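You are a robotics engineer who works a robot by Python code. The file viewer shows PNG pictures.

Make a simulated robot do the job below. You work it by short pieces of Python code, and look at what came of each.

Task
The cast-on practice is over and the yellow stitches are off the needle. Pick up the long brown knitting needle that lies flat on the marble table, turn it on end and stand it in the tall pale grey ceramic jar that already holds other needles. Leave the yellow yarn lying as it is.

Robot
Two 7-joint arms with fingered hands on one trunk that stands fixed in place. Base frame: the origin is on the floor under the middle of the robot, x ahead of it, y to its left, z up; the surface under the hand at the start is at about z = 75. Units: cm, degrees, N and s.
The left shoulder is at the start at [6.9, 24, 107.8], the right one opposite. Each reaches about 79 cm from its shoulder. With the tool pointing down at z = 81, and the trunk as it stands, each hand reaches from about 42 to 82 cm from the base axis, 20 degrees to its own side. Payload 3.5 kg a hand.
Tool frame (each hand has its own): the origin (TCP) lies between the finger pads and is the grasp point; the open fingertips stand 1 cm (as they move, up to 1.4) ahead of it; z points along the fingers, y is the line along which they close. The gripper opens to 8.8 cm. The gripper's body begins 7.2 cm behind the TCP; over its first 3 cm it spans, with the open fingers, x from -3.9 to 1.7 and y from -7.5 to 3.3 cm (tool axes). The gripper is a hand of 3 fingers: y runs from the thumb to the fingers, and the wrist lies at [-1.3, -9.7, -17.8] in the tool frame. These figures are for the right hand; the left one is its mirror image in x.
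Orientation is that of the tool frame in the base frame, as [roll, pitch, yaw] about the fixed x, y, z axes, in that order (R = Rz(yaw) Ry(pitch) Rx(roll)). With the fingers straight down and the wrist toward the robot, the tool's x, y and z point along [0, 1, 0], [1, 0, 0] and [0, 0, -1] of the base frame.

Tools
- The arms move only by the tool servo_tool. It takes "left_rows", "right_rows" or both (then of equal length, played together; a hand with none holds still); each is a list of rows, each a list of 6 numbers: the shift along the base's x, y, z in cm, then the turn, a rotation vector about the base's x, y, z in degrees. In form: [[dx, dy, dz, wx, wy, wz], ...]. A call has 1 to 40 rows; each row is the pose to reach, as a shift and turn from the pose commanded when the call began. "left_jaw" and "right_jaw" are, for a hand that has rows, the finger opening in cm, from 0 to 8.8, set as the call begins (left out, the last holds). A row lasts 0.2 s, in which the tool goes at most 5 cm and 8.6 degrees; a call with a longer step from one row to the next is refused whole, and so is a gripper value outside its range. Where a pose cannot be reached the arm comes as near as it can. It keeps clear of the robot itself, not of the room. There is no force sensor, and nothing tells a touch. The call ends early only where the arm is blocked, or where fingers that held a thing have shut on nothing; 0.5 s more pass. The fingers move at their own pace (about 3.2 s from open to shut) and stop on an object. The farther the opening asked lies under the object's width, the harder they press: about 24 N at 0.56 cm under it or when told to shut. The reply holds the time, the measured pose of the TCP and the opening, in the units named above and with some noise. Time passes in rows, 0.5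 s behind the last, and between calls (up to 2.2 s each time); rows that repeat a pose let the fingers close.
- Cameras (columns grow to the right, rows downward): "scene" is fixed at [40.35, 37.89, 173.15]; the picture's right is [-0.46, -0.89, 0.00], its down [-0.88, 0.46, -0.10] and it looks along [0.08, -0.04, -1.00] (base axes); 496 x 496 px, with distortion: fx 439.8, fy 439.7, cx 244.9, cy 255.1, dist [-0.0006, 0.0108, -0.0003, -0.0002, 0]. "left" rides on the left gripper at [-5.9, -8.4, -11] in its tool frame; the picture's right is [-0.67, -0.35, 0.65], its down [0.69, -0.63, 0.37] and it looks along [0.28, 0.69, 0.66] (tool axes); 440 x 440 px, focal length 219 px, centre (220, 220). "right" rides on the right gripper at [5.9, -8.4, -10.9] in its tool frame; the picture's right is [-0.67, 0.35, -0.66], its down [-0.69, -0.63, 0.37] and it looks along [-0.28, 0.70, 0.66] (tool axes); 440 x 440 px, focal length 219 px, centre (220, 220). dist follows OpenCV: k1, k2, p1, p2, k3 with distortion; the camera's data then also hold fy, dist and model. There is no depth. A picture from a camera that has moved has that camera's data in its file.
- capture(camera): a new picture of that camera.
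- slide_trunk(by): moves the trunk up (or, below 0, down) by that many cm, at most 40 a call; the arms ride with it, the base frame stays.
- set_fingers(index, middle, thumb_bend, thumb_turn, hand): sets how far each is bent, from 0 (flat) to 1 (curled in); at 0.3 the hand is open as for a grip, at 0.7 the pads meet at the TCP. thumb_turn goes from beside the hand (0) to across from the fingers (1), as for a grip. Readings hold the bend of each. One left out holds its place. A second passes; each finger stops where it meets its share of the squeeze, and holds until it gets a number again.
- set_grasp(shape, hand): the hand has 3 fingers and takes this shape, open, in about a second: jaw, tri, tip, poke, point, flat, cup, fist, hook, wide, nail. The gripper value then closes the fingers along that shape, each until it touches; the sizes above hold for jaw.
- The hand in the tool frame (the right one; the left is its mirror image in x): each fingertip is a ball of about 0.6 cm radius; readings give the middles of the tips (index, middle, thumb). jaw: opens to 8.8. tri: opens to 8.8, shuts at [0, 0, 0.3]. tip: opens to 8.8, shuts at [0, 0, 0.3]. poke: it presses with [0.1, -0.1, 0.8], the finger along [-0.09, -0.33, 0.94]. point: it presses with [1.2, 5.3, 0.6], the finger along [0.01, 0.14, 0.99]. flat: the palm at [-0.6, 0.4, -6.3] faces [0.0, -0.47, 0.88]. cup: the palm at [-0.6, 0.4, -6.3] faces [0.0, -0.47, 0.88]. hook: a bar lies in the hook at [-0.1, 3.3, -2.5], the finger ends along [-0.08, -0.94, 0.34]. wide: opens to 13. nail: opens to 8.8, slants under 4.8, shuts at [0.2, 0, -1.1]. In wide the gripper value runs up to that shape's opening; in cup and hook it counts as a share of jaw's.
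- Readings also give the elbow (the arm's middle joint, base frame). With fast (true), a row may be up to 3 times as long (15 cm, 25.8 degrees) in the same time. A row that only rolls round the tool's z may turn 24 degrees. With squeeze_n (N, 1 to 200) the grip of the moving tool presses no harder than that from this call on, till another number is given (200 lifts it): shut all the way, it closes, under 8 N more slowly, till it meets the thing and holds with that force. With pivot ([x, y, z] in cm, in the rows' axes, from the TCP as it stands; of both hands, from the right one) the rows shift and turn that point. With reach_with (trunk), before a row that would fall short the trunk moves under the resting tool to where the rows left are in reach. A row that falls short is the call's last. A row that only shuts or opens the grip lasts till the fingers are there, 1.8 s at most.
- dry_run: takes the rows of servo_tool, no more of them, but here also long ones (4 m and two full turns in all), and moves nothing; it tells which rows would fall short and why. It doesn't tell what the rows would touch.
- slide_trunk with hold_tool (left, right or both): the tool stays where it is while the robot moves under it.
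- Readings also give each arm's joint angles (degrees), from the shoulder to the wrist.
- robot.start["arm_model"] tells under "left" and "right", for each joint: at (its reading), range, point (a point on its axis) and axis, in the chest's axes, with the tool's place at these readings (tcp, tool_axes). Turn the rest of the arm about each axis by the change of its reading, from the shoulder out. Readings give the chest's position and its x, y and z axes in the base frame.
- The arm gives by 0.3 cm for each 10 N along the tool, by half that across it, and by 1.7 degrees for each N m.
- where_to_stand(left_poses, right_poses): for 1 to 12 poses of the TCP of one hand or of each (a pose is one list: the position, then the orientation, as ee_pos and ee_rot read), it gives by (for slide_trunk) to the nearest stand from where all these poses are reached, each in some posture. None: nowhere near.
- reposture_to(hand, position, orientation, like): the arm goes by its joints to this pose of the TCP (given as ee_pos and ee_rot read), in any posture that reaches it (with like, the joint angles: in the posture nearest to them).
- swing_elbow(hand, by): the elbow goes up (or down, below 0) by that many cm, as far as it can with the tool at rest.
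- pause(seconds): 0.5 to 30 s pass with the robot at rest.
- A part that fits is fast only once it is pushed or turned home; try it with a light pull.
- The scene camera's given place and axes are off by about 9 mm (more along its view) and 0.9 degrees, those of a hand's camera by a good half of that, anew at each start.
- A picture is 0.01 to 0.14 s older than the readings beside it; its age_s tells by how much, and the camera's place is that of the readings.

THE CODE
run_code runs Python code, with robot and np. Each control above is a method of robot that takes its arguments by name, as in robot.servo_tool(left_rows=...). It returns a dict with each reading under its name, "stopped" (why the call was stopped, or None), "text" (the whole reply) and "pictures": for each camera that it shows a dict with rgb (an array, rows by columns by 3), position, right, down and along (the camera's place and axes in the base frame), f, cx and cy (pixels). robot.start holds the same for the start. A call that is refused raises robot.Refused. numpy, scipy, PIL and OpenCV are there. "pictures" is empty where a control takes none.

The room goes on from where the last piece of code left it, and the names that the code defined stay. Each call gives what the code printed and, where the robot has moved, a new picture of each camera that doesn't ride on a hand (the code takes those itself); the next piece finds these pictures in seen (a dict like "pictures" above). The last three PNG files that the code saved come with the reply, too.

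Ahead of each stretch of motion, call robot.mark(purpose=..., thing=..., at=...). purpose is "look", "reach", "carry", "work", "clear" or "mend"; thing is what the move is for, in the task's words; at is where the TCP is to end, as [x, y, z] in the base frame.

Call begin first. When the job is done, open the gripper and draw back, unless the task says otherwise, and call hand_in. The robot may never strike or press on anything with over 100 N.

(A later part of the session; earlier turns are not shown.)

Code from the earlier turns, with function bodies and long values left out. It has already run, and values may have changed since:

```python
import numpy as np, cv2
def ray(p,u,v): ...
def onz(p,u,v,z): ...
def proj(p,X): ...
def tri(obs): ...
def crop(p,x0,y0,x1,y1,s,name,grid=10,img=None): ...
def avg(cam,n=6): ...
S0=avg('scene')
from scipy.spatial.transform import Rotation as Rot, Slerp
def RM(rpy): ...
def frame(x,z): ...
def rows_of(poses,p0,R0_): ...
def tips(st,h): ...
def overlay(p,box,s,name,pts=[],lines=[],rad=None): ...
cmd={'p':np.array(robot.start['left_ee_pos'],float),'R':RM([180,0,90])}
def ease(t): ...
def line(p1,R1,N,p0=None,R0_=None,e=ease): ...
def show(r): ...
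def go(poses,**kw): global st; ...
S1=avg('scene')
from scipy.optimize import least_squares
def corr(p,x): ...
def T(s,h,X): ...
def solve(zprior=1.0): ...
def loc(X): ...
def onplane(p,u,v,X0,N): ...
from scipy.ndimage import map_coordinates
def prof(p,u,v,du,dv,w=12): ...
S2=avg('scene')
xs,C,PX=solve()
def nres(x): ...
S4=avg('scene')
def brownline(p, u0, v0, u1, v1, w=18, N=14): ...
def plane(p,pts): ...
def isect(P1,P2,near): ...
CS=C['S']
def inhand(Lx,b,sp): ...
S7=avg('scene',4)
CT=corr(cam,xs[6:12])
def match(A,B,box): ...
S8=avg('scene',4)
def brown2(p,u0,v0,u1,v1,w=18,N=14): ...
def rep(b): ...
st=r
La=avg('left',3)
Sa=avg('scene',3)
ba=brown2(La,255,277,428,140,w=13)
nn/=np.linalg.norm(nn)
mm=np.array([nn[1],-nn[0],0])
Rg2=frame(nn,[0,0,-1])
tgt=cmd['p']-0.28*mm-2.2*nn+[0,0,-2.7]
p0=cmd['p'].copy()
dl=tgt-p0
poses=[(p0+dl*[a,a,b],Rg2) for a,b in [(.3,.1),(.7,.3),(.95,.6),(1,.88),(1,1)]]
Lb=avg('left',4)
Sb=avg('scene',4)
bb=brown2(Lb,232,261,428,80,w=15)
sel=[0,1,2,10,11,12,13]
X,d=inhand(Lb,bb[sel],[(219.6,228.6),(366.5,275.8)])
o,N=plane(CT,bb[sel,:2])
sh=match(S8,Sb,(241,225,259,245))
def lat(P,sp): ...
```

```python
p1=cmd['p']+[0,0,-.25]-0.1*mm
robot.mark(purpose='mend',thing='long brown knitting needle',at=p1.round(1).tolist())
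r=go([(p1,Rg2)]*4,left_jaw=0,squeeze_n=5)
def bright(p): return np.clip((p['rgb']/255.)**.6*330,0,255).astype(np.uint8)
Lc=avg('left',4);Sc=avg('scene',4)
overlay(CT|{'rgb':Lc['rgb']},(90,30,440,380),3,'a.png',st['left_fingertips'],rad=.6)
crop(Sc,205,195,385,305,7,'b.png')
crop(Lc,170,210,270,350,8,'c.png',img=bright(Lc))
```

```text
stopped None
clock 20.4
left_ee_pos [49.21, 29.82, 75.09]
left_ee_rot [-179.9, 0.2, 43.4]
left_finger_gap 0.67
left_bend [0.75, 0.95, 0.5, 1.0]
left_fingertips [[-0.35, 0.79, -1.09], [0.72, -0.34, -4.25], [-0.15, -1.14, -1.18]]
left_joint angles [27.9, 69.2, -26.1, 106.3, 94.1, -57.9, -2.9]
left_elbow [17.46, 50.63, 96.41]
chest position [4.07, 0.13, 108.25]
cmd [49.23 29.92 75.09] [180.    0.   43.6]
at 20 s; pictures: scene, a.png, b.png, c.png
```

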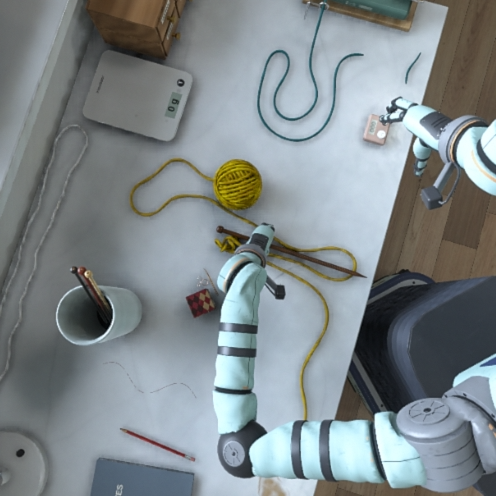

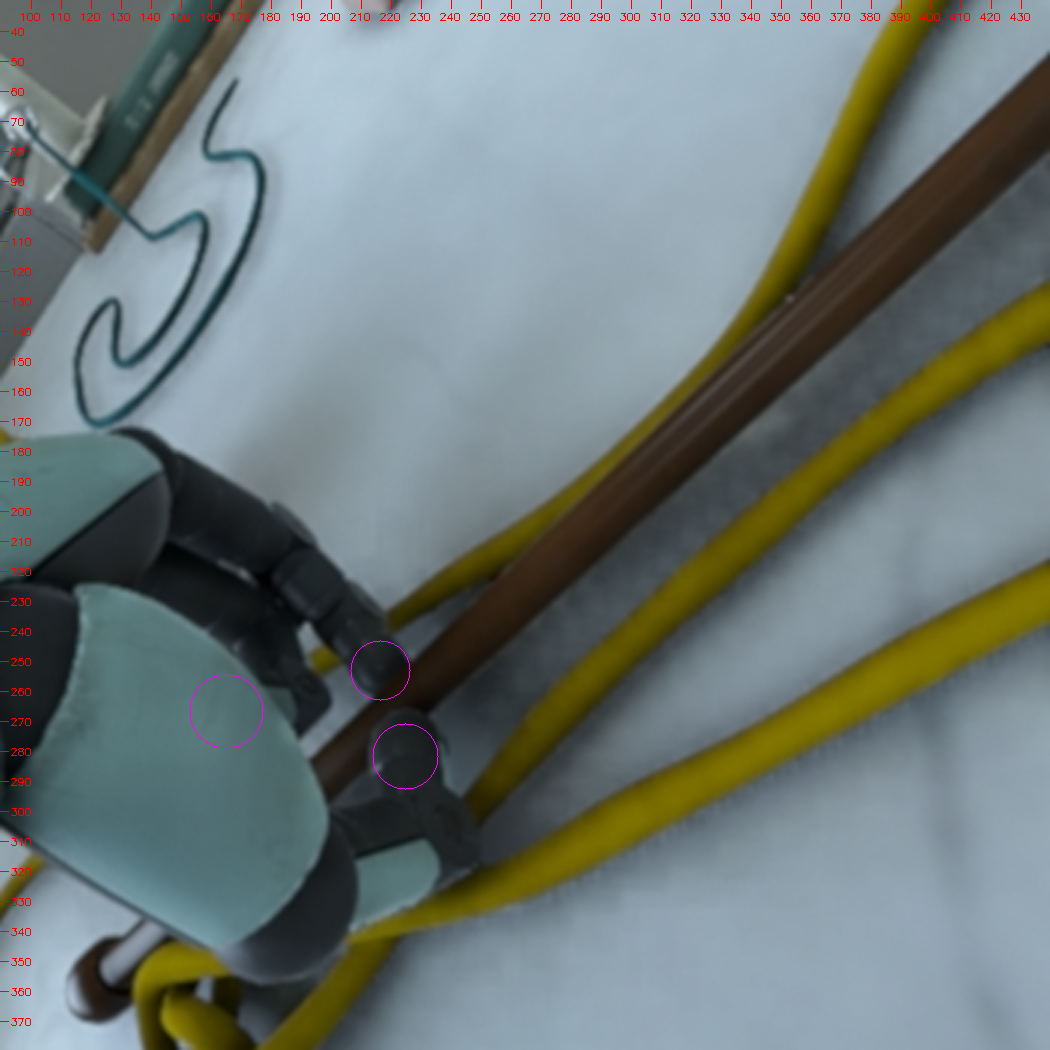

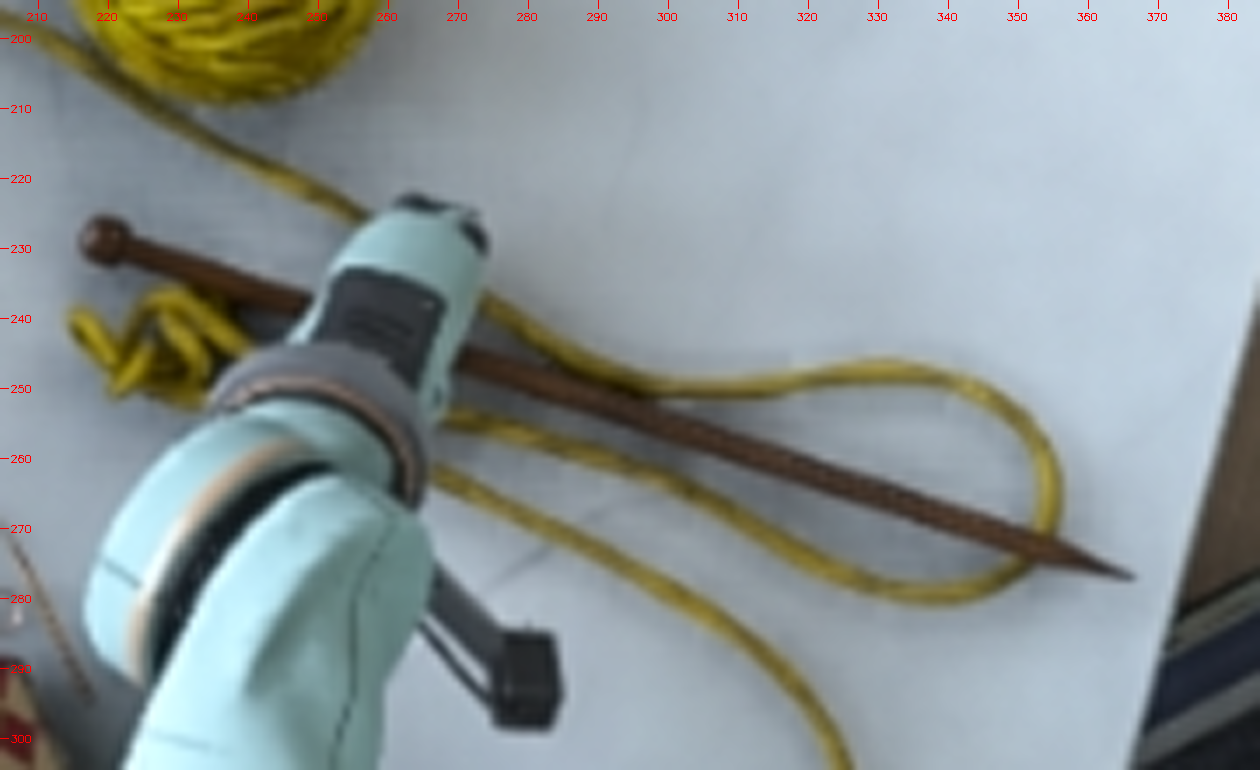

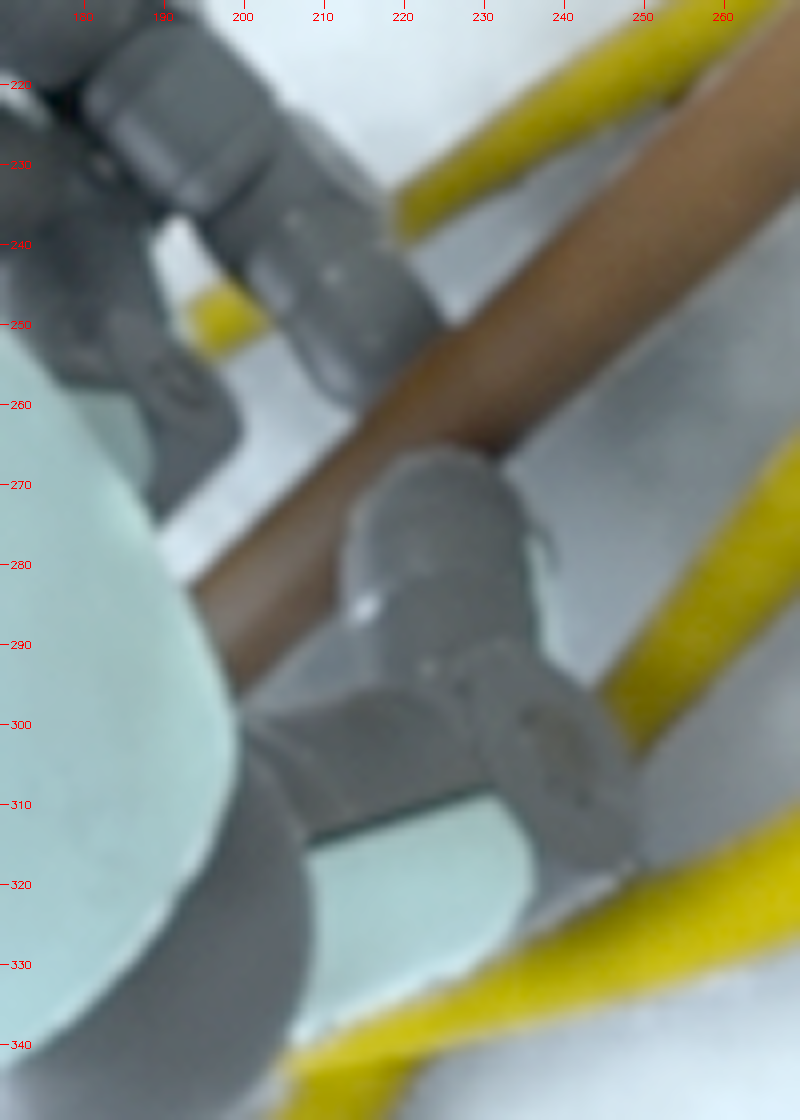

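```python
def planez(Lx,pts,w=15):
    b=brown2(Lx,*pts,w=w)
    c=np.polyfit(b[:,0],b[:,2],1);e=b[:,2]-np.polyval(c,b[:,0]);ok=abs(e-np.median(e))<.8
    o,N=plane(CT,b[ok,:2]);f=np.array(st['left_fingertips']);y=(f[0,1]+f[2,1])/2
    print(ok.sum(),b[[0,-1]].round(1).tolist(),'y',round(y,2),'z',round((o@N-N[1]*y)/N[2]+.14,2),'z(y=-.17)',round((o@N+N[1]*.17)/N[2]+.14,2),'dz/dx',round(-N[0]/N[2],4));return b[ok]
planez(Lc,(232,258,428,75))
p0=cmd['p'].copy()
robot.mark(purpose='carry',thing='long brown knitting needle',at=(p0+[0,0,1.6]).round(1).tolist())
r=go([(p0+[0,0,h]+.1*h*mm,Rg2) for h in (.3,.9,1.6)])
Ld=avg('left',4);Sd=avg('scene',4)
planez(Ld,(232,259,428,82),w=22)
overlay(CT|{'rgb':Ld['rgb']},(90,30,440,380),3,'a.png',st['left_fingertips'],rad=.6)
crop(Sd,205,195,385,305,7,'b.png')
crop(Ld,170,210,270,350,8,'c.png',img=bright(Ld))
```

```text
10 [[229.5, 255.4, 20.2], [427.6, 74.5, 22.8]] y -0.17 z -0.91 z(y=-.17) -0.9 dz/dx 0.0047
stopped None
clock 21.5
left_ee_pos [49.32, 29.68, 76.65]
left_ee_rot [180.0, 0.2, 43.4]
left_finger_gap 0.42
left_bend [0.75, 0.99, 0.5, 1.0]
left_fingertips [[-0.34, 0.68, -1.01], [0.65, -0.34, -4.78], [-0.15, -1.14, -1.18]]
left_joint angles [28.9, 70.9, -25.6, 107.7, 95.6, -59.0, -1.3]
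left_elbow [18.04, 51.02, 97.26]
chest position [4.07, 0.13, 108.25]
cmd [49.35 29.8  76.69] [180.    0.   43.6]
4 [[232.5, 259.6, 16.0], [427.4, 81.4, 10.8]] y -0.23 z -0.65 z(y=-.17) -0.57 dz/dx -0.0487
at 21 s; pictures: scene, a.png, b.png, c.png
```

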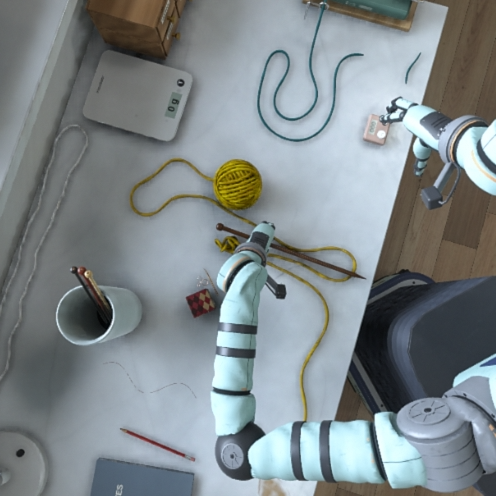

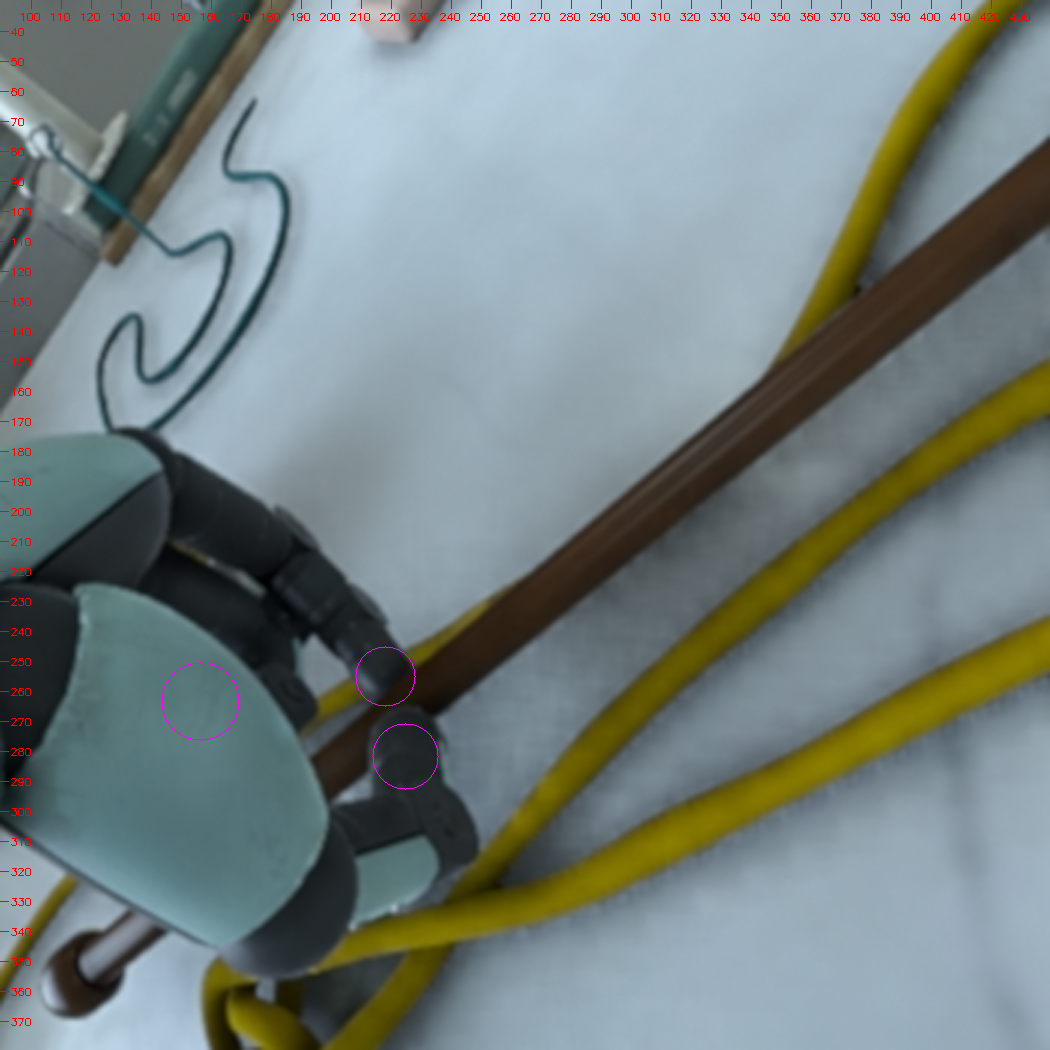

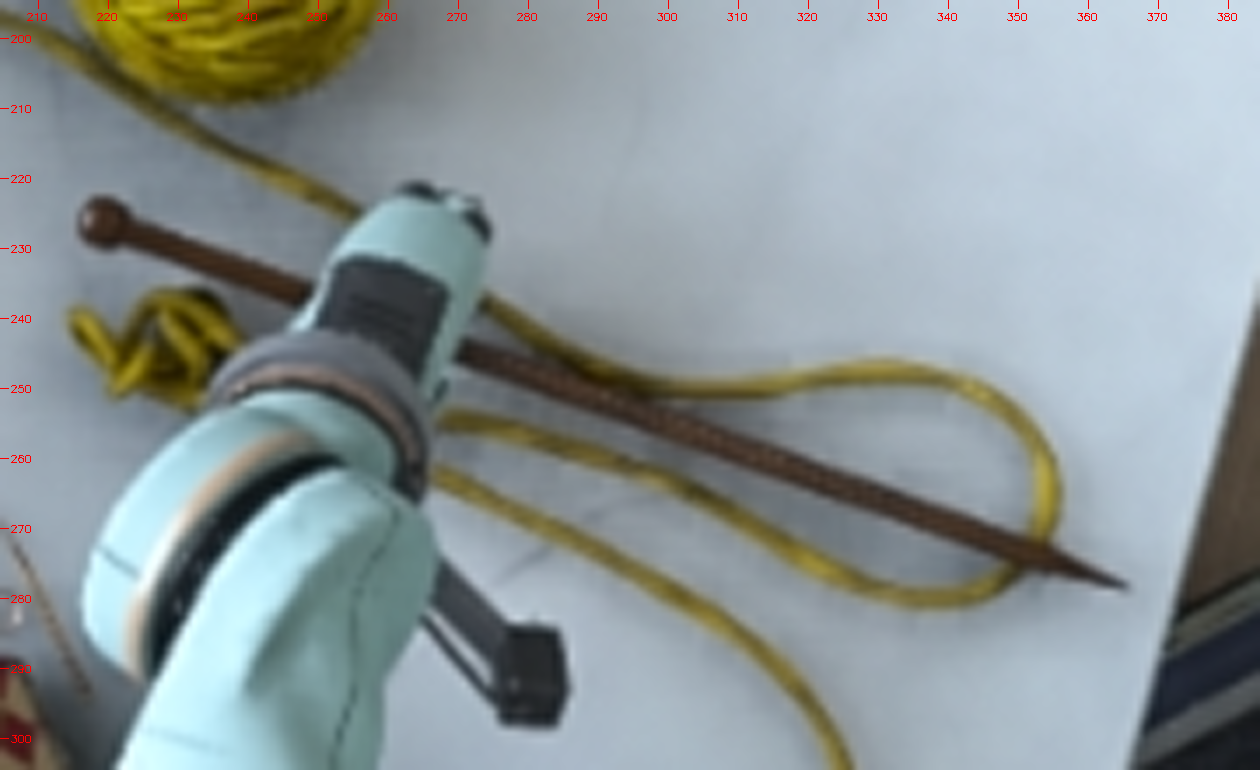

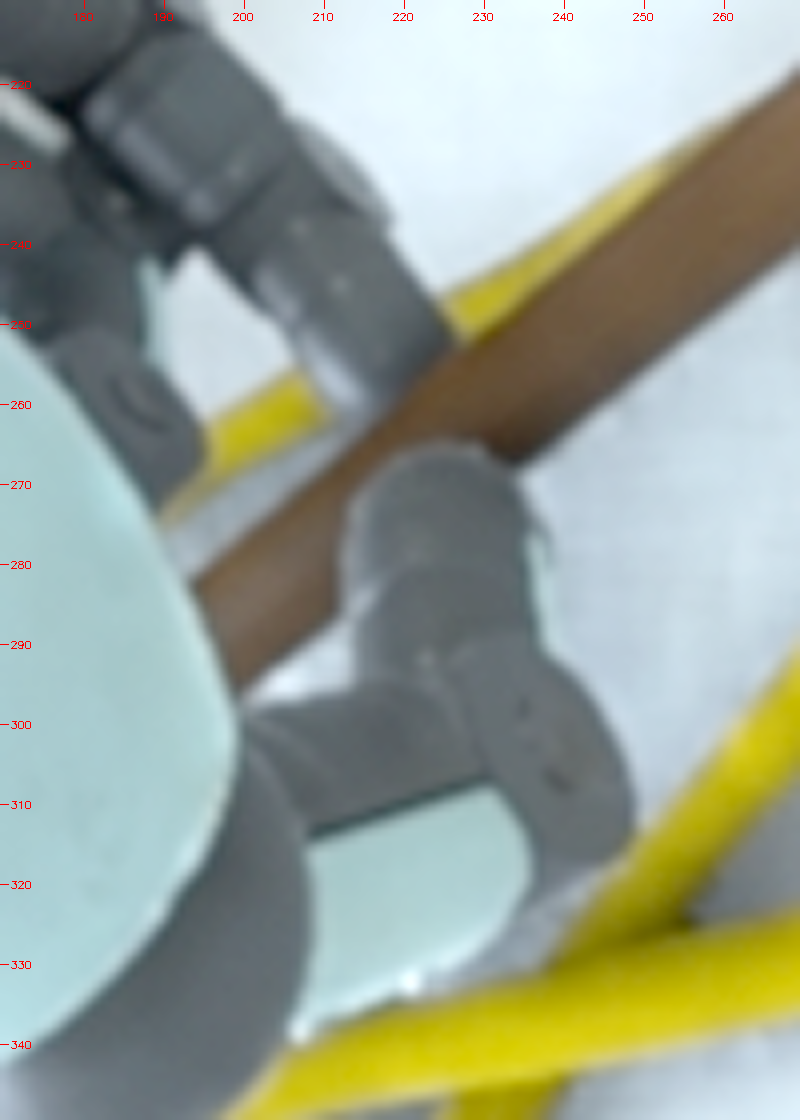

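```python
Le=avg('left',4)
b=planez(Ld,(240,253.5,428,97),w=14);planez(Le,(240,253.5,428,97),w=14)
X,d=inhand(Ld,b,[(219.5,226.3),(365.7,278.5)])
b=planez(Lc,(240,250.5,428,75),w=14)
print(st['text'])
for p in (Lc,Ld):
    print(brown2(p,196,287,197,286,w=12,N=2).round(2),brown2(p,236,255.5,244,248.5,w=12,N=3).round(2))
```

```text
13 [[240.0, 253.5, 16.0], [429.1, 98.3, 21.5]] y -0.23 z -0.85 z(y=-.17) -0.76 dz/dx -0.0883
13 [[240.0, 253.5, 16.0], [429.1, 98.3, 21.5]] y -0.23 z -0.85 z(y=-.17) -0.77 dz/dx -0.089
[-3.59 -0.63  2.52] [-9.97 -1.03  2.19] [-21.93  -1.79   1.58] [-34.39  -2.59   0.94] 2.928686953089358
tool [-0.04 -0.24 -0.82] [ 0.9983  0.0203 -0.0546]
13 [[239.3, 249.8, 16.0], [427.6, 74.5, 22.8]] y -0.23 z -0.98 z(y=-.17) -0.9 dz/dx 0.0049
clock: 21.5
left_ee_pos: [49.32, 29.68, 76.65]
left_ee_rot: [180.0, 0.2, 43.4]
left_finger_gap: 0.42
left_shape: nail
left_bend: [0.75, 0.99, 0.5, 1.0]
left_fingertips: [[-0.34, 0.68, -1.01], [0.65, -0.34, -4.78], [-0.15, -1.14, -1.18]]
left_joint angles: [28.9, 70.9, -25.6, 107.7, 95.6, -59.0, -1.3]
left_elbow: [18.04, 51.02, 97.26]
right_ee_pos: [49.67, 5.85, 106.36]
right_ee_rot: [-179.9, 0.1, 90.0]
right_finger_gap: 8.77
right_shape: jaw
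right_bend: [0.3, 0.3, 0.3, 0.97]
right_fingertips: [[0.55, 4.92, 0.23], [-0.96, 5.0, 0.28], [0.05, -5.02, 0.19]]
right_joint angles: [134.8, 36.2, -87.7, 97.3, -122.8, 96.2, -117.9]
right_elbow: [34.76, -23.98, 127.14]
left joints allow a turn about the tool's z of: [240.0, -110.0]
trunk travel left (down, up): [-16.3, 29.1]
chest position: [4.07, 0.13, 108.25]
chest axes: [[0.9743, -0.0003, -0.2254], [0.0, 1.0, -0.0016], [0.2254, 0.0015, 0.9743]]
[[197.77 288.77  14.  ]
 [198.68 287.68  14.25]] [[234.68 253.99  16.  ]
 [238.68 250.49  16.  ]
 [242.44 246.71  16.25]]
[[197.94 288.94  13.5 ]
 [198.59 287.59  14.5 ]] [[236.66 256.25  16.  ]
 [240.74 252.85  16.25]
 [244.82 249.44  16.  ]]
at 21 s; pictures: none, as the robot has not moved
```

```python
p0=cmd['p'].copy()
robot.mark(purpose='carry',thing='long brown knitting needle',at=(p0+[0,0,3]).round(1).tolist())
r=go([(p0+[0,0,h]-.1*h*nn,Rg2) for h in (.15,.5,1.1,1.8,2.5,3.0)],squeeze_n=10)
Lf=avg('left',4);Sf=avg('scene',4)
overlay(CT|{'rgb':Lf['rgb']},(70,30,440,380),3,'a.png',st['left_fingertips'],rad=.6)
crop(Sf,205,195,385,305,7,'b.png')
crop(Lf,170,210,270,350,8,'c.png',img=bright(Lf))
```

```text
stopped None
clock 22.9
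left_ee_pos [49.1, 29.42, 79.66]
left_ee_rot [-179.9, 0.2, 43.4]
left_finger_gap 0.3
left_bend [0.75, 1.0, 0.5, 1.0]
left_fingertips [[-0.51, 0.62, -0.92], [0.71, -0.25, -4.9], [-0.09, -1.06, -1.14]]
left_joint angles [30.5, 74.3, -24.6, 110.8, 98.4, -60.9, 2.3]
left_elbow [18.13, 51.57, 99.43]
chest position [4.06, 0.13, 108.25]
cmd [49.13 29.6  79.69] [180.    0.   43.6]
at 23 s; pictures: scene, a.png, b.png, c.png
```

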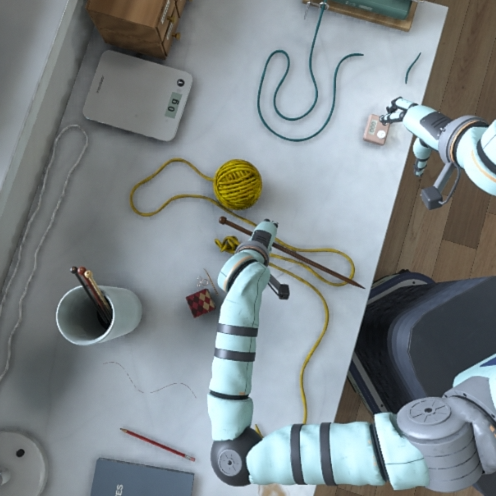

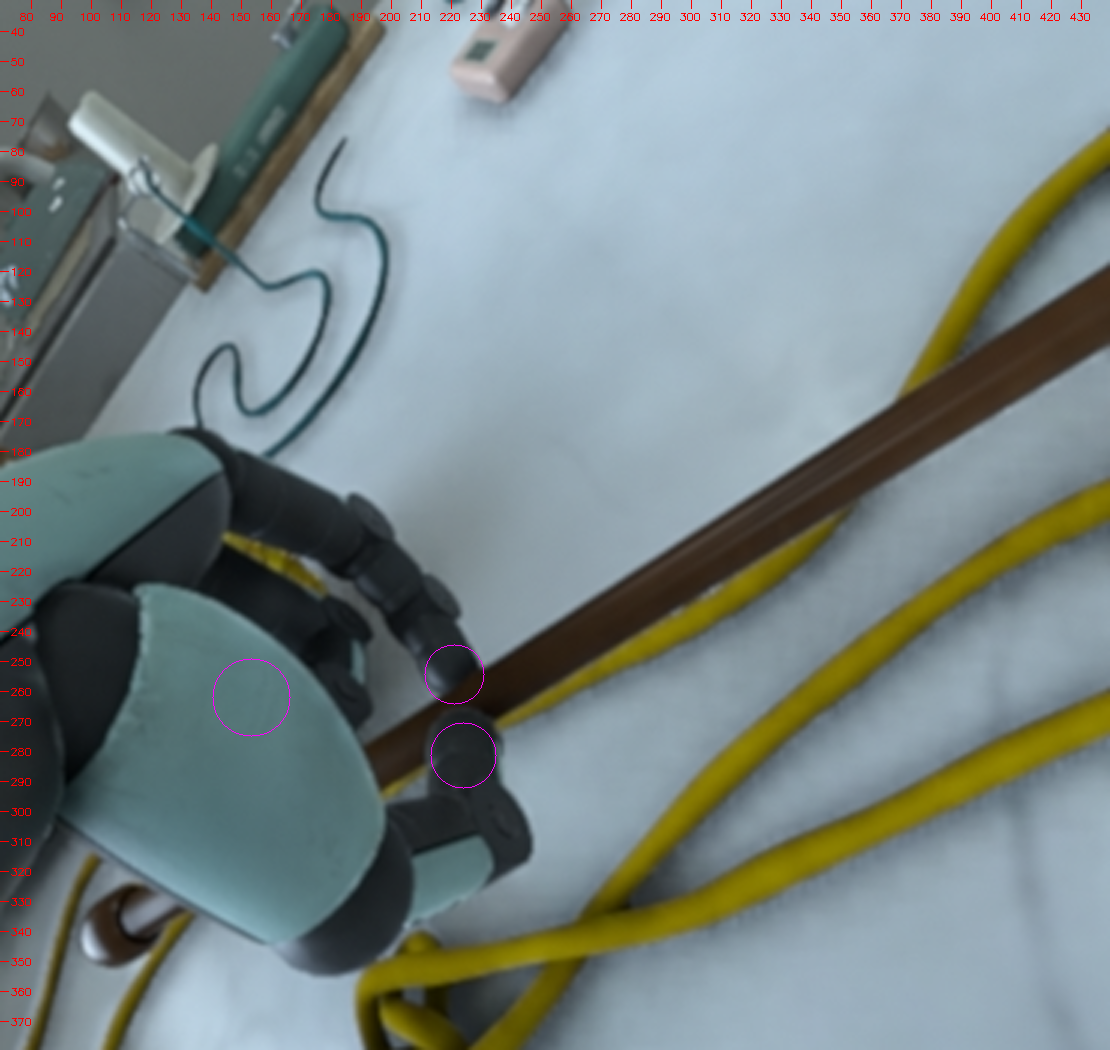

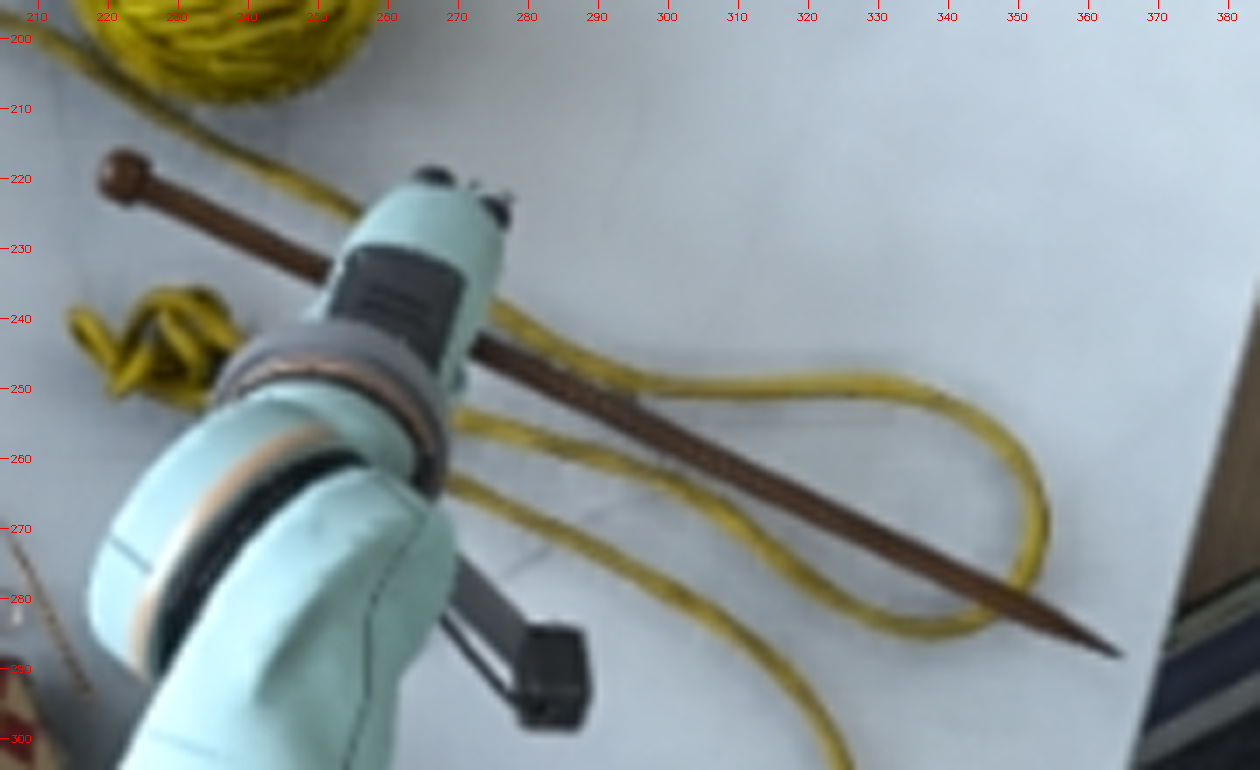

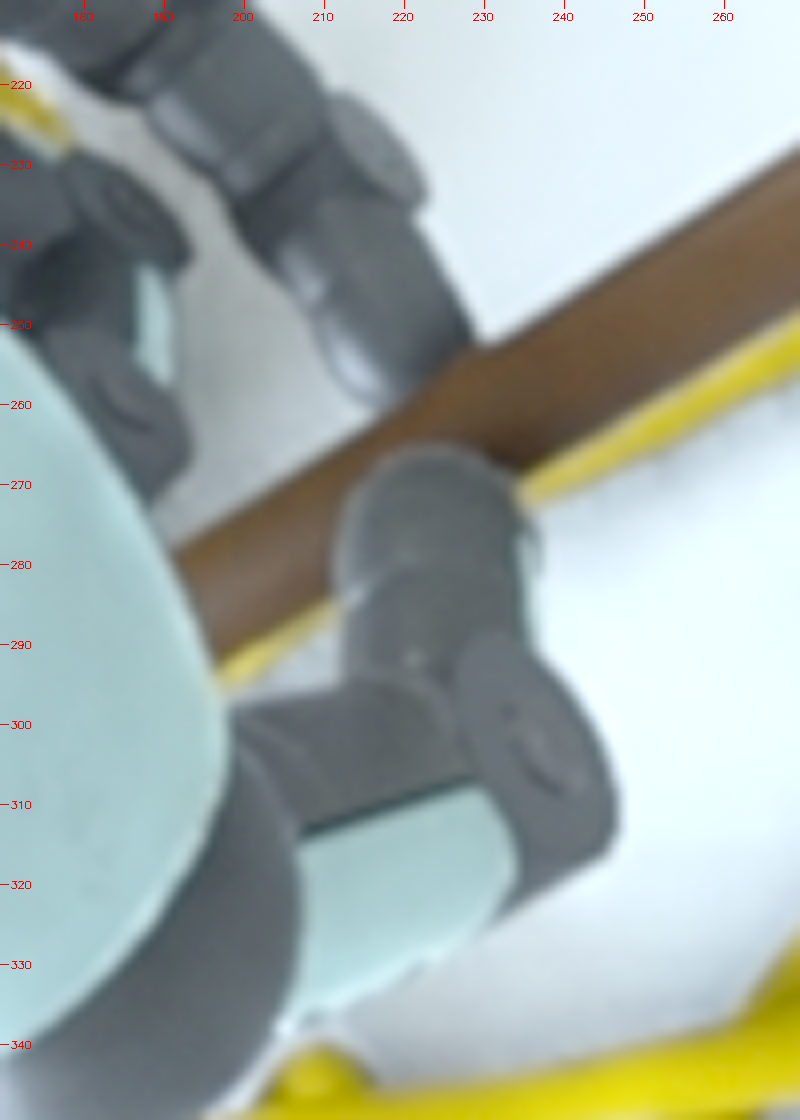

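```python
b=brown2(Lf,245,254,428,139,w=14);print(b.round(1))
ok=abs(b[:,2]-(16+(b[:,0]-245)*5.5/180))<1.3
X,d=inhand(Lf,b[ok],[(222.5,219.7),(365,288.2)])
o,dr=ray(CS,365,288.2)
t=np.linalg.lstsq(np.c_[d,-dr],o-X,rcond=None)[0];print('tip',X+t[0]*d,t)
o,dr=ray(CS,222.5,219.7)
t=np.linalg.lstsq(np.c_[d,-dr],o-X,rcond=None)[0];print('knob',X+t[0]*d,t)
crop(Sf,310,240,385,305,12,'a.png');crop(Sd,310,240,385,305,12,'b.png')
```

```text
[[244.8 253.7  15.8]
 [258.8 244.7  16. ]
 [272.9 235.9  17. ]
 [286.9 226.9  17.2]
 [301.  218.1  17.2]
 [315.1 209.3  18. ]
 [329.2 200.5  18.5]
 [343.2 191.5  18.8]
 [357.3 182.7  19.2]
 [371.4 173.9  19.8]
 [385.4 164.9  20.5]
 [399.4 156.1  20.5]
 [413.5 147.2  21.5]
 [427.6 138.4  21.5]]
[-4.08  0.07  6.01] [-10.36  -0.96   5.33] [-22.13  -2.89   4.04] [-34.4   -4.89   2.69] 6.169431097631801
tool [-0.08 -0.19 -0.94] [ 0.9868  0.1178 -0.1111]
tip [29.76937065 15.28920337 78.02692876] [-23.98098108  98.30621237]
knob [56.83667375 35.37907885 81.67061446] [ 9.92356787 92.8720301 ]
at 23 s; pictures: a.png, b.png
```

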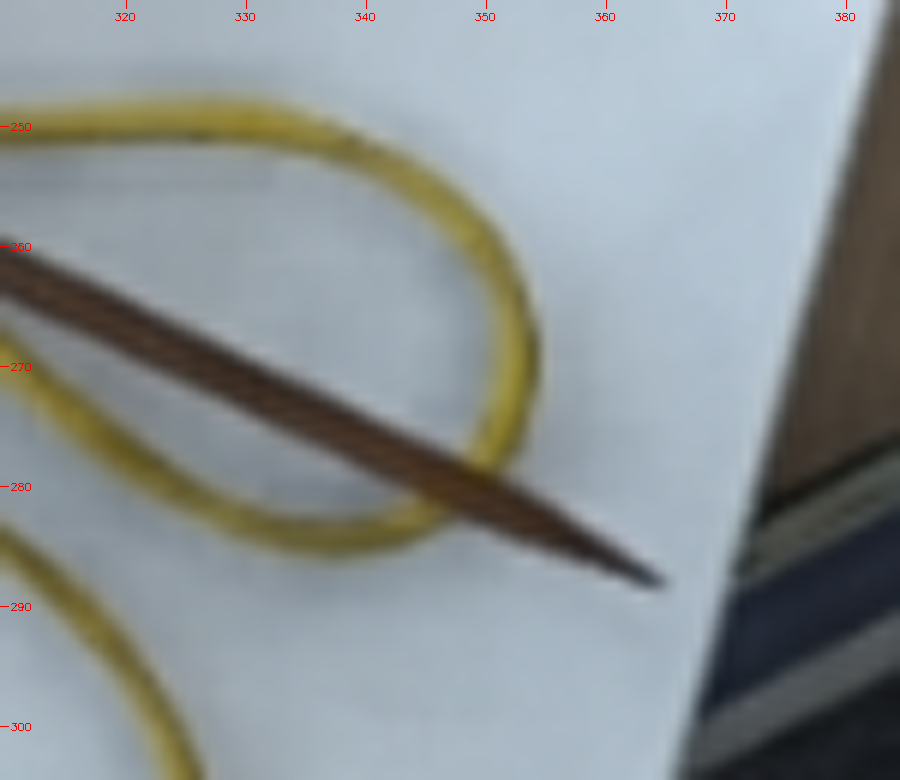

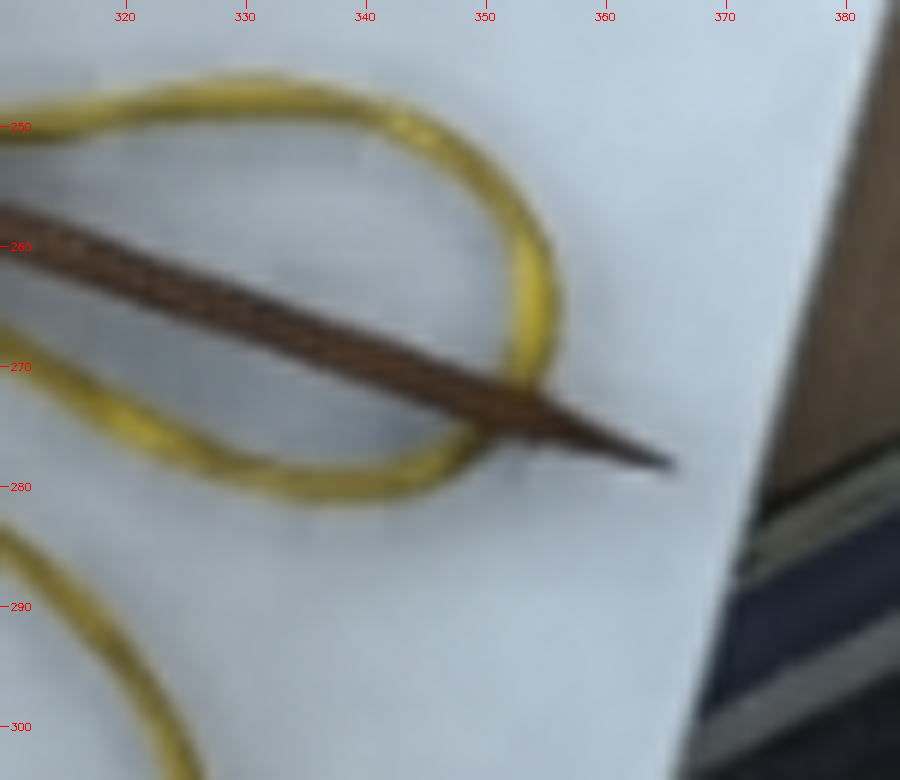

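```python
# rim points: brightest ridge in the scene picture, and the visible arc in the first left picture
g=S0['rgb'].astype(float).mean(2);rimS=[]
for a in np.radians(np.r_[np.arange(-35,50,10),np.arange(125,255,10)]):
    t=np.arange(25,32,.1);u=84.7+t*np.cos(a);v=314.2+t*np.sin(a);i=np.argmax(map_coordinates(g,[v,u],order=3));rimS.append((u[i],v[i]))
rimL=[(131.3,324),(131.8,330),(133.5,335),(137,338.7),(141.5,339.8),(146.5,338.6),(151,335.3),(155,330.8)]
def rr(x): return np.array([np.linalg.norm(onz(CS,u,v,x[2])[:2]-x[:2])-x[3] for u,v in rimS]+[np.linalg.norm(onz(C['L0'],u,v,x[2])[:2]-x[:2])-x[3] for u,v in rimL])
s=least_squares(rr,[50.7,65,95,5]);J=s.x;print(J,s.fun.round(2))
circ=lambda z,R:[np.array([J[0]+R*np.cos(a),J[1]+R*np.sin(a),z]) for a in np.linspace(0,2*np.pi,60)]
overlay(CS,(45,255,155,355),10,'a.png',lines=[circ(J[2],J[3]),circ(75.2,J[3])])
overlay(C['L0'],(120,260,270,370),7,'b.png',lines=[circ(J[2],J[3]),circ(75.2,J[3])])
crop(S0,45,255,155,355,10,'c.png',img=np.clip((np.mean([q['rgb'] for q in (S0,S1,S2,S4,S7,Sf)],0)/255.)**.45*330,0,255).astype(np.uint8))
others=[]
for nm,kn,lo in [('black',(73.3,269.3),(106,322)),('red',(81.3,270),(103,310)),('beige',(87.7,273.5),(107,307))]:
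    o,N=plane(CS,[kn,lo])
    def hits(z,R):
        c=np.array([[J[0]+R*np.cos(a),J[1]+R*np.sin(a),z] for a in np.linspace(0,2*np.pi,2000)]);f=(c-o)@N;i=np.where(f[:-1]*f[1:]<0)[0];return c[i][np.argsort(c[i][:,0])]
    top=hits(J[2],J[3]-.55)[-1];bot=hits(75.9,J[3]-.5)
    print(nm,top.round(1),bot.round(1).tolist())
    if len(bot):
        bot=bot[0];dd=(top-bot)/np.linalg.norm(top-bot);o,dr=ray(CS,*kn);t=np.linalg.lstsq(np.c_[dd,-dr],o-bot,rcond=None)[0];print('  knob',(bot+t[0]*dd).round(1),t[0]);others.append((bot,bot+t[0]*dd))
```

```text
[51.02073319 65.13663625 95.05089487  5.04401046] [-0.    0.02  0.    0.03  0.01 -0.   -0.01 -0.06 -0.1   0.    0.01 -0.01
 -0.02 -0.04  0.01 -0.05 -0.04 -0.   -0.01  0.02  0.04  0.03 -0.12  0.06
  0.12  0.08  0.01  0.01  0.    0.01]
black [55.  63.  95.1] [[47.6, 68.2, 75.9], [53.8, 68.7, 75.9]]
  knob [ 57.6  61.1 101.9] 28.679409464209574
red [54.3 62.  95.1] [[47.2, 67.6, 75.9], [54.7, 67.8, 75.9]]
  knob [ 56.8  60.  102. ] 28.844739380316682
beige [53.2 61.2 95.1] [[46.7, 66.4, 75.9], [55.2, 66.8, 75.9]]
  knob [ 55.7  59.2 102.5] 28.976265446494825
at 23 s; pictures: a.png, b.png, c.png
```

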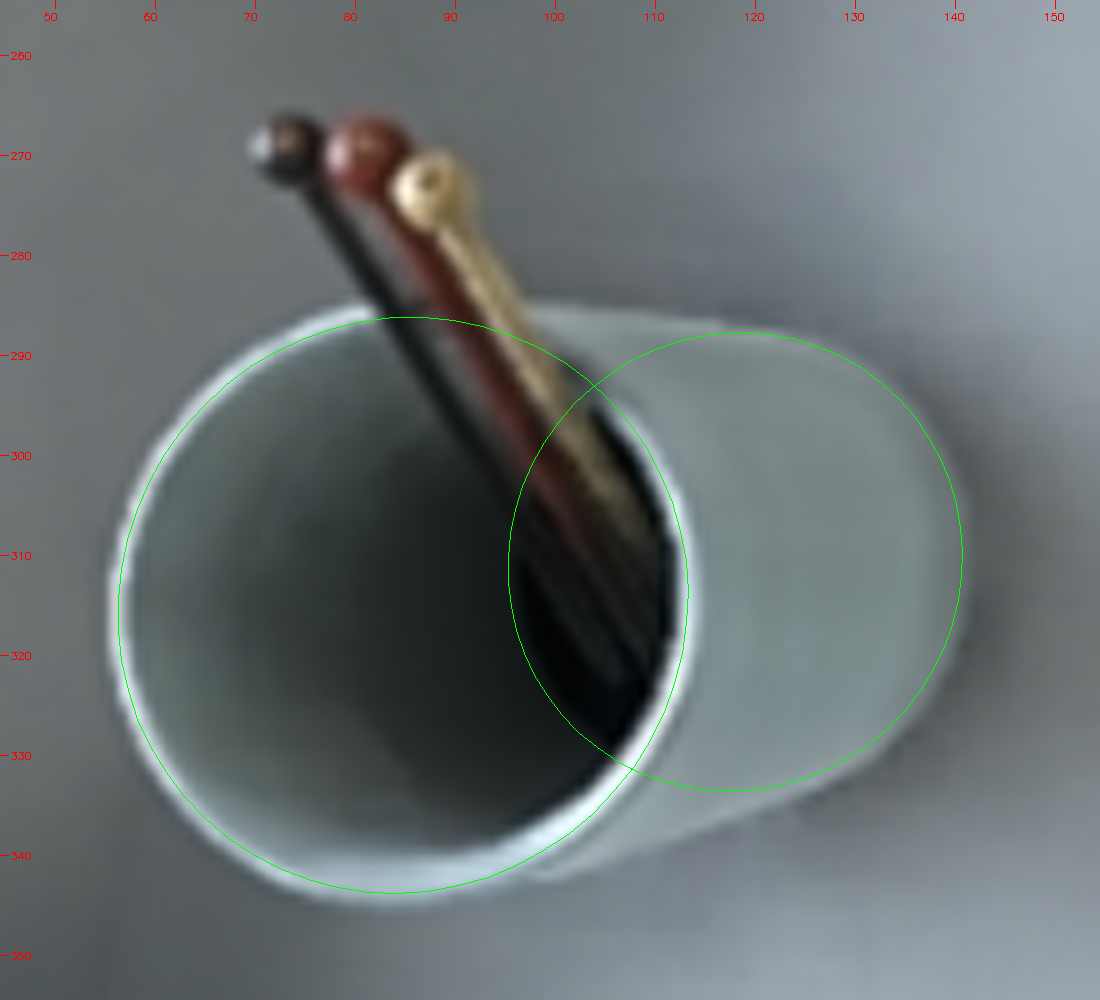

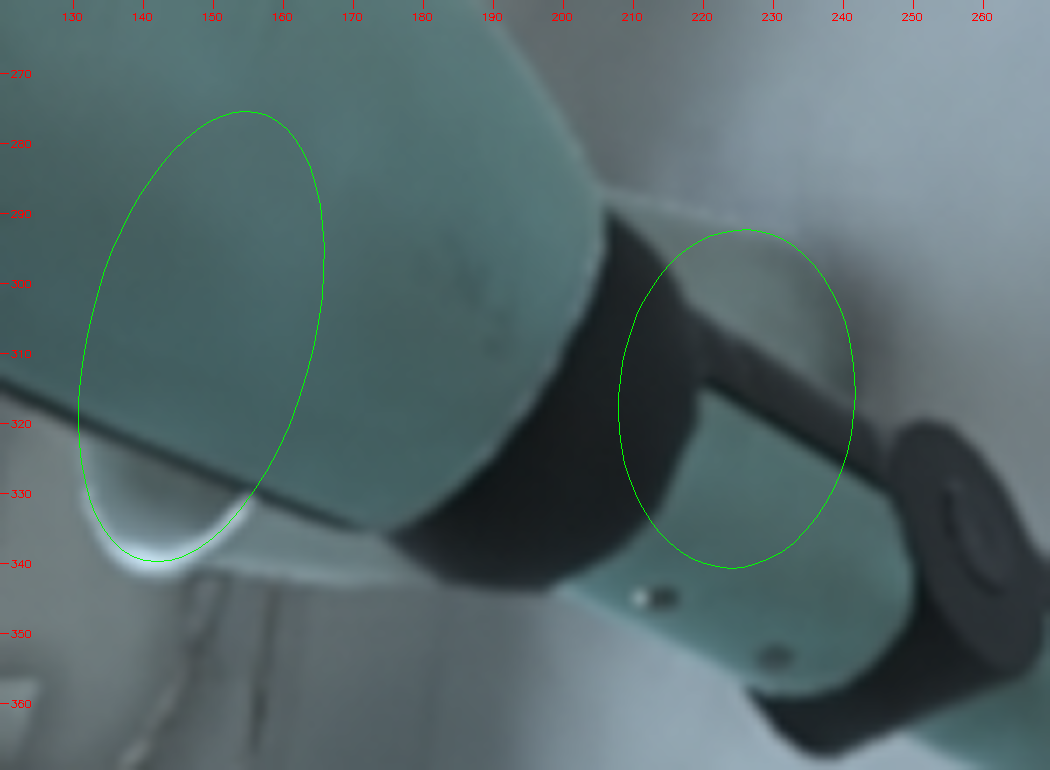

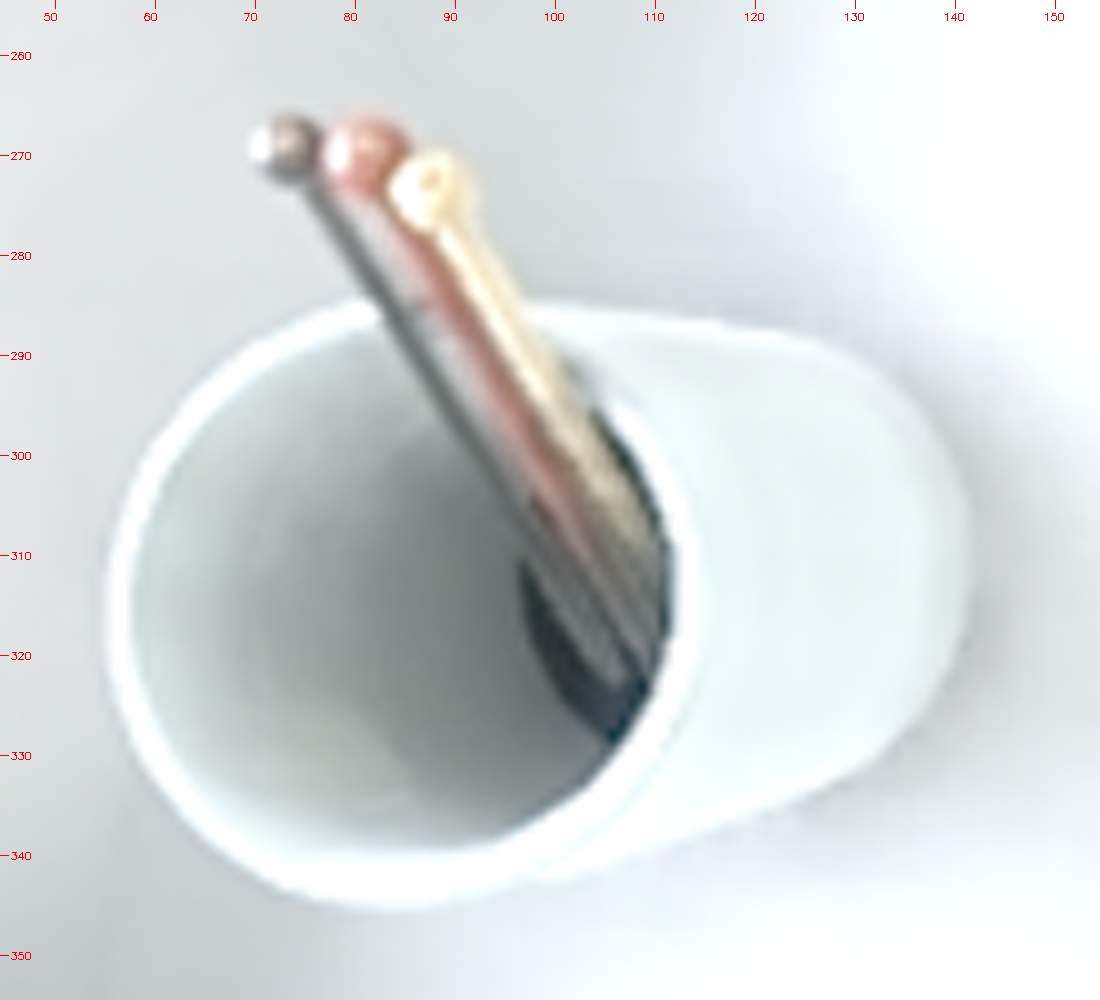

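```python
pT=np.array([-0.08,-0.19,-0.94]);dT=np.array([0.9868,0.1178,-0.1111]);LT=24.1
def orient(dW,a,dT):
    A=frame(dW,[np.cos(np.radians(a)),np.sin(np.radians(a)),0]);B=frame(dT,[0,0,1]);return A*B.inv()
dW=np.array([-3.8,2.5,19.3]);dW/=np.linalg.norm(dW)
Rj=orient(dW,48,dT)
tip1=np.array([50.6,65.3,99.5]);P1=tip1+LT*dW-Rj.apply(pT)
P0=cmd['p'].copy();C1=P0+[-1,.5,20];C2=np.array([44,46,124])
sl=Slerp([0,1],Rot.concatenate([cmd['R'],Rj]))
N=28;poses=[]
for i in range(1,N+1):
    s=ease(i/N);p=(1-s)**3*P0+3*s*(1-s)**2*C1+3*s*s*(1-s)*C2+s**3*P1
    u=np.sin(s*np.pi/2)**1.25
    poses.append((p,sl(u)))
    if i%2==0: print(i,p.round(1),'tip',(p+sl(u).apply(pT-LT*dT)).round(1),'wrist',(p+sl(u).apply([1.3,-9.7,-17.8])).round(1))
rw=np.array(rows_of(poses,cmd['p'],cmd['R']));df=np.diff(rw,axis=0);print(np.linalg.norm(df[:,:3],axis=1).max(),np.linalg.norm(df[:,3:],axis=1).max())
tipE=np.array([53.8,66.5,76]);PE=tipE+LT*dW-Rj.apply(pT)
print(robot.dry_run(left_rows=rows_of(poses+[(P1+(PE-P1)*k/5,Rj) for k in range(1,6)]+[(PE+Rj.apply([0,0,-10])+[0,0,4],Rj)],cmd['p'],cmd['R']))['text'])
print(Rj.as_matrix().round(2),PE,'cam',PE+Rj.apply([-5.9,-8.4,-11]))
```

```text
2 [49.1 29.6 80.6] tip [29.8 15.3 78.5] wrist [43.1 37.4 98.4]
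4 [48.9 29.8 83. ] tip [29.9 15.4 79.6] wrist [ 42.   36.9 100.8]
6 [48.7 30.4 86.9] tip [30.4 15.8 80.9] wrist [ 40.   36.2 104.4]
8 [48.2 31.6 91.9] tip [31.6 17.2 82.2] wrist [ 37.2  35.5 108.5]
10 [47.7 33.8 97.5] tip [33.6 20.  83.7] wrist [ 34.   35.2 112.4]
12 [ 47.1  36.8 103.5] tip [36.4 24.5 85.8] wrist [ 30.9  35.9 115.7]
14 [ 46.5  40.9 109.2] tip [39.8 30.5 88.5] wrist [ 28.6  37.8 118.2]
16 [ 46.1  45.6 114.2] tip [43.1 37.4 91.8] wrist [ 27.2  41.  119.9]
18 [ 45.8  50.9 118.2] tip [45.8 44.6 94.9] wrist [ 26.6  45.2 121.1]
20 [ 45.8  56.2 120.9] tip [47.9 51.3 97.3] wrist [ 26.5  50.  121.8]
22 [ 46.   61.1 122.4] tip [49.3 57.  98.8] wrist [ 26.8  54.7 122.2]
24 [ 46.3  65.2 123. ] tip [50.1 61.5 99.4] wrist [ 27.1  58.6 122.3]
26 [ 46.6  67.9 123.1] tip [50.5 64.3 99.5] wrist [ 27.4  61.4 122.3]
28 [ 46.7  68.9 123. ] tip [50.6 65.3 99.5] wrist [ 27.5  62.4 122.3]
3.5207459565937675 6.464778419572971
every row is in reach
left fingertips at the last pose, as now bent (base frame): [[43.0, 61.4, 104.1], [39.5, 59.4, 105.2], [41.7, 62.5, 103.9]]
[[-0.2   0.7   0.68]
 [ 0.28 -0.62  0.73]
 [ 0.94  0.34 -0.07]] [49.93851914 70.12854559 99.52677021] cam [37.72751443 65.65753154 91.9589834 ]
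at 23 s; pictures: scene
```

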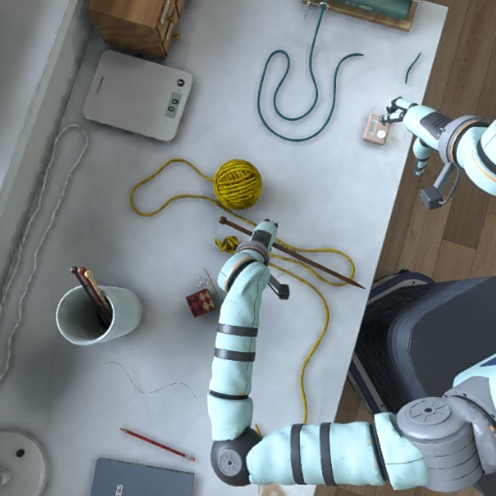

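```python
poses=[]
for i in range(1,N+1):
    s=ease(i/N);p=(1-s)**3*P0+3*s*(1-s)**2*C1+3*s*s*(1-s)*C2+s**3*P1
    poses.append((p,sl(np.sin(s*np.pi/2)**1.5)))
robot.mark(purpose='carry',thing='long brown knitting needle',at=PE.round(1).tolist())
r=go(poses)
Lg=avg('left',4);Sg=avg('scene',6)
Rn=RM(st['left_ee_rot']);pn=np.array(st['left_ee_pos'])
overlay(CT|{'rgb':Lg['rgb']},(70,30,440,380),3,'a.png',st['left_fingertips'],rad=.6,lines=[[pT+9.95*dT,pT-12*dT]])
overlay(CS|{'rgb':Sg['rgb']},(0,255,175,496),5,'b.png',lines=[[pn+Rn.apply(pT+9.95*dT),pn+Rn.apply(pT-LT*dT)]])
```

```text
stopped None
clock 29.5
left_ee_pos [46.58, 68.87, 123.01]
left_ee_rot [102.4, -69.6, 125.1]
left_finger_gap 0.33
left_bend [0.75, 1.0, 0.5, 1.0]
left_fingertips [[-0.7, 0.67, -0.93], [0.71, -0.25, -4.9], [-0.39, -1.16, -1.12]]
left_joint angles [10.0, 73.3, 58.9, 91.2, 87.2, -51.7, -64.4]
left_elbow [10.73, 53.3, 100.83]
chest position [3.98, 0.26, 108.02]
cmd [ 46.74  68.93 123.03] [102.4 -69.6 125.4]
at 30 s; pictures: scene, a.png, b.png
```

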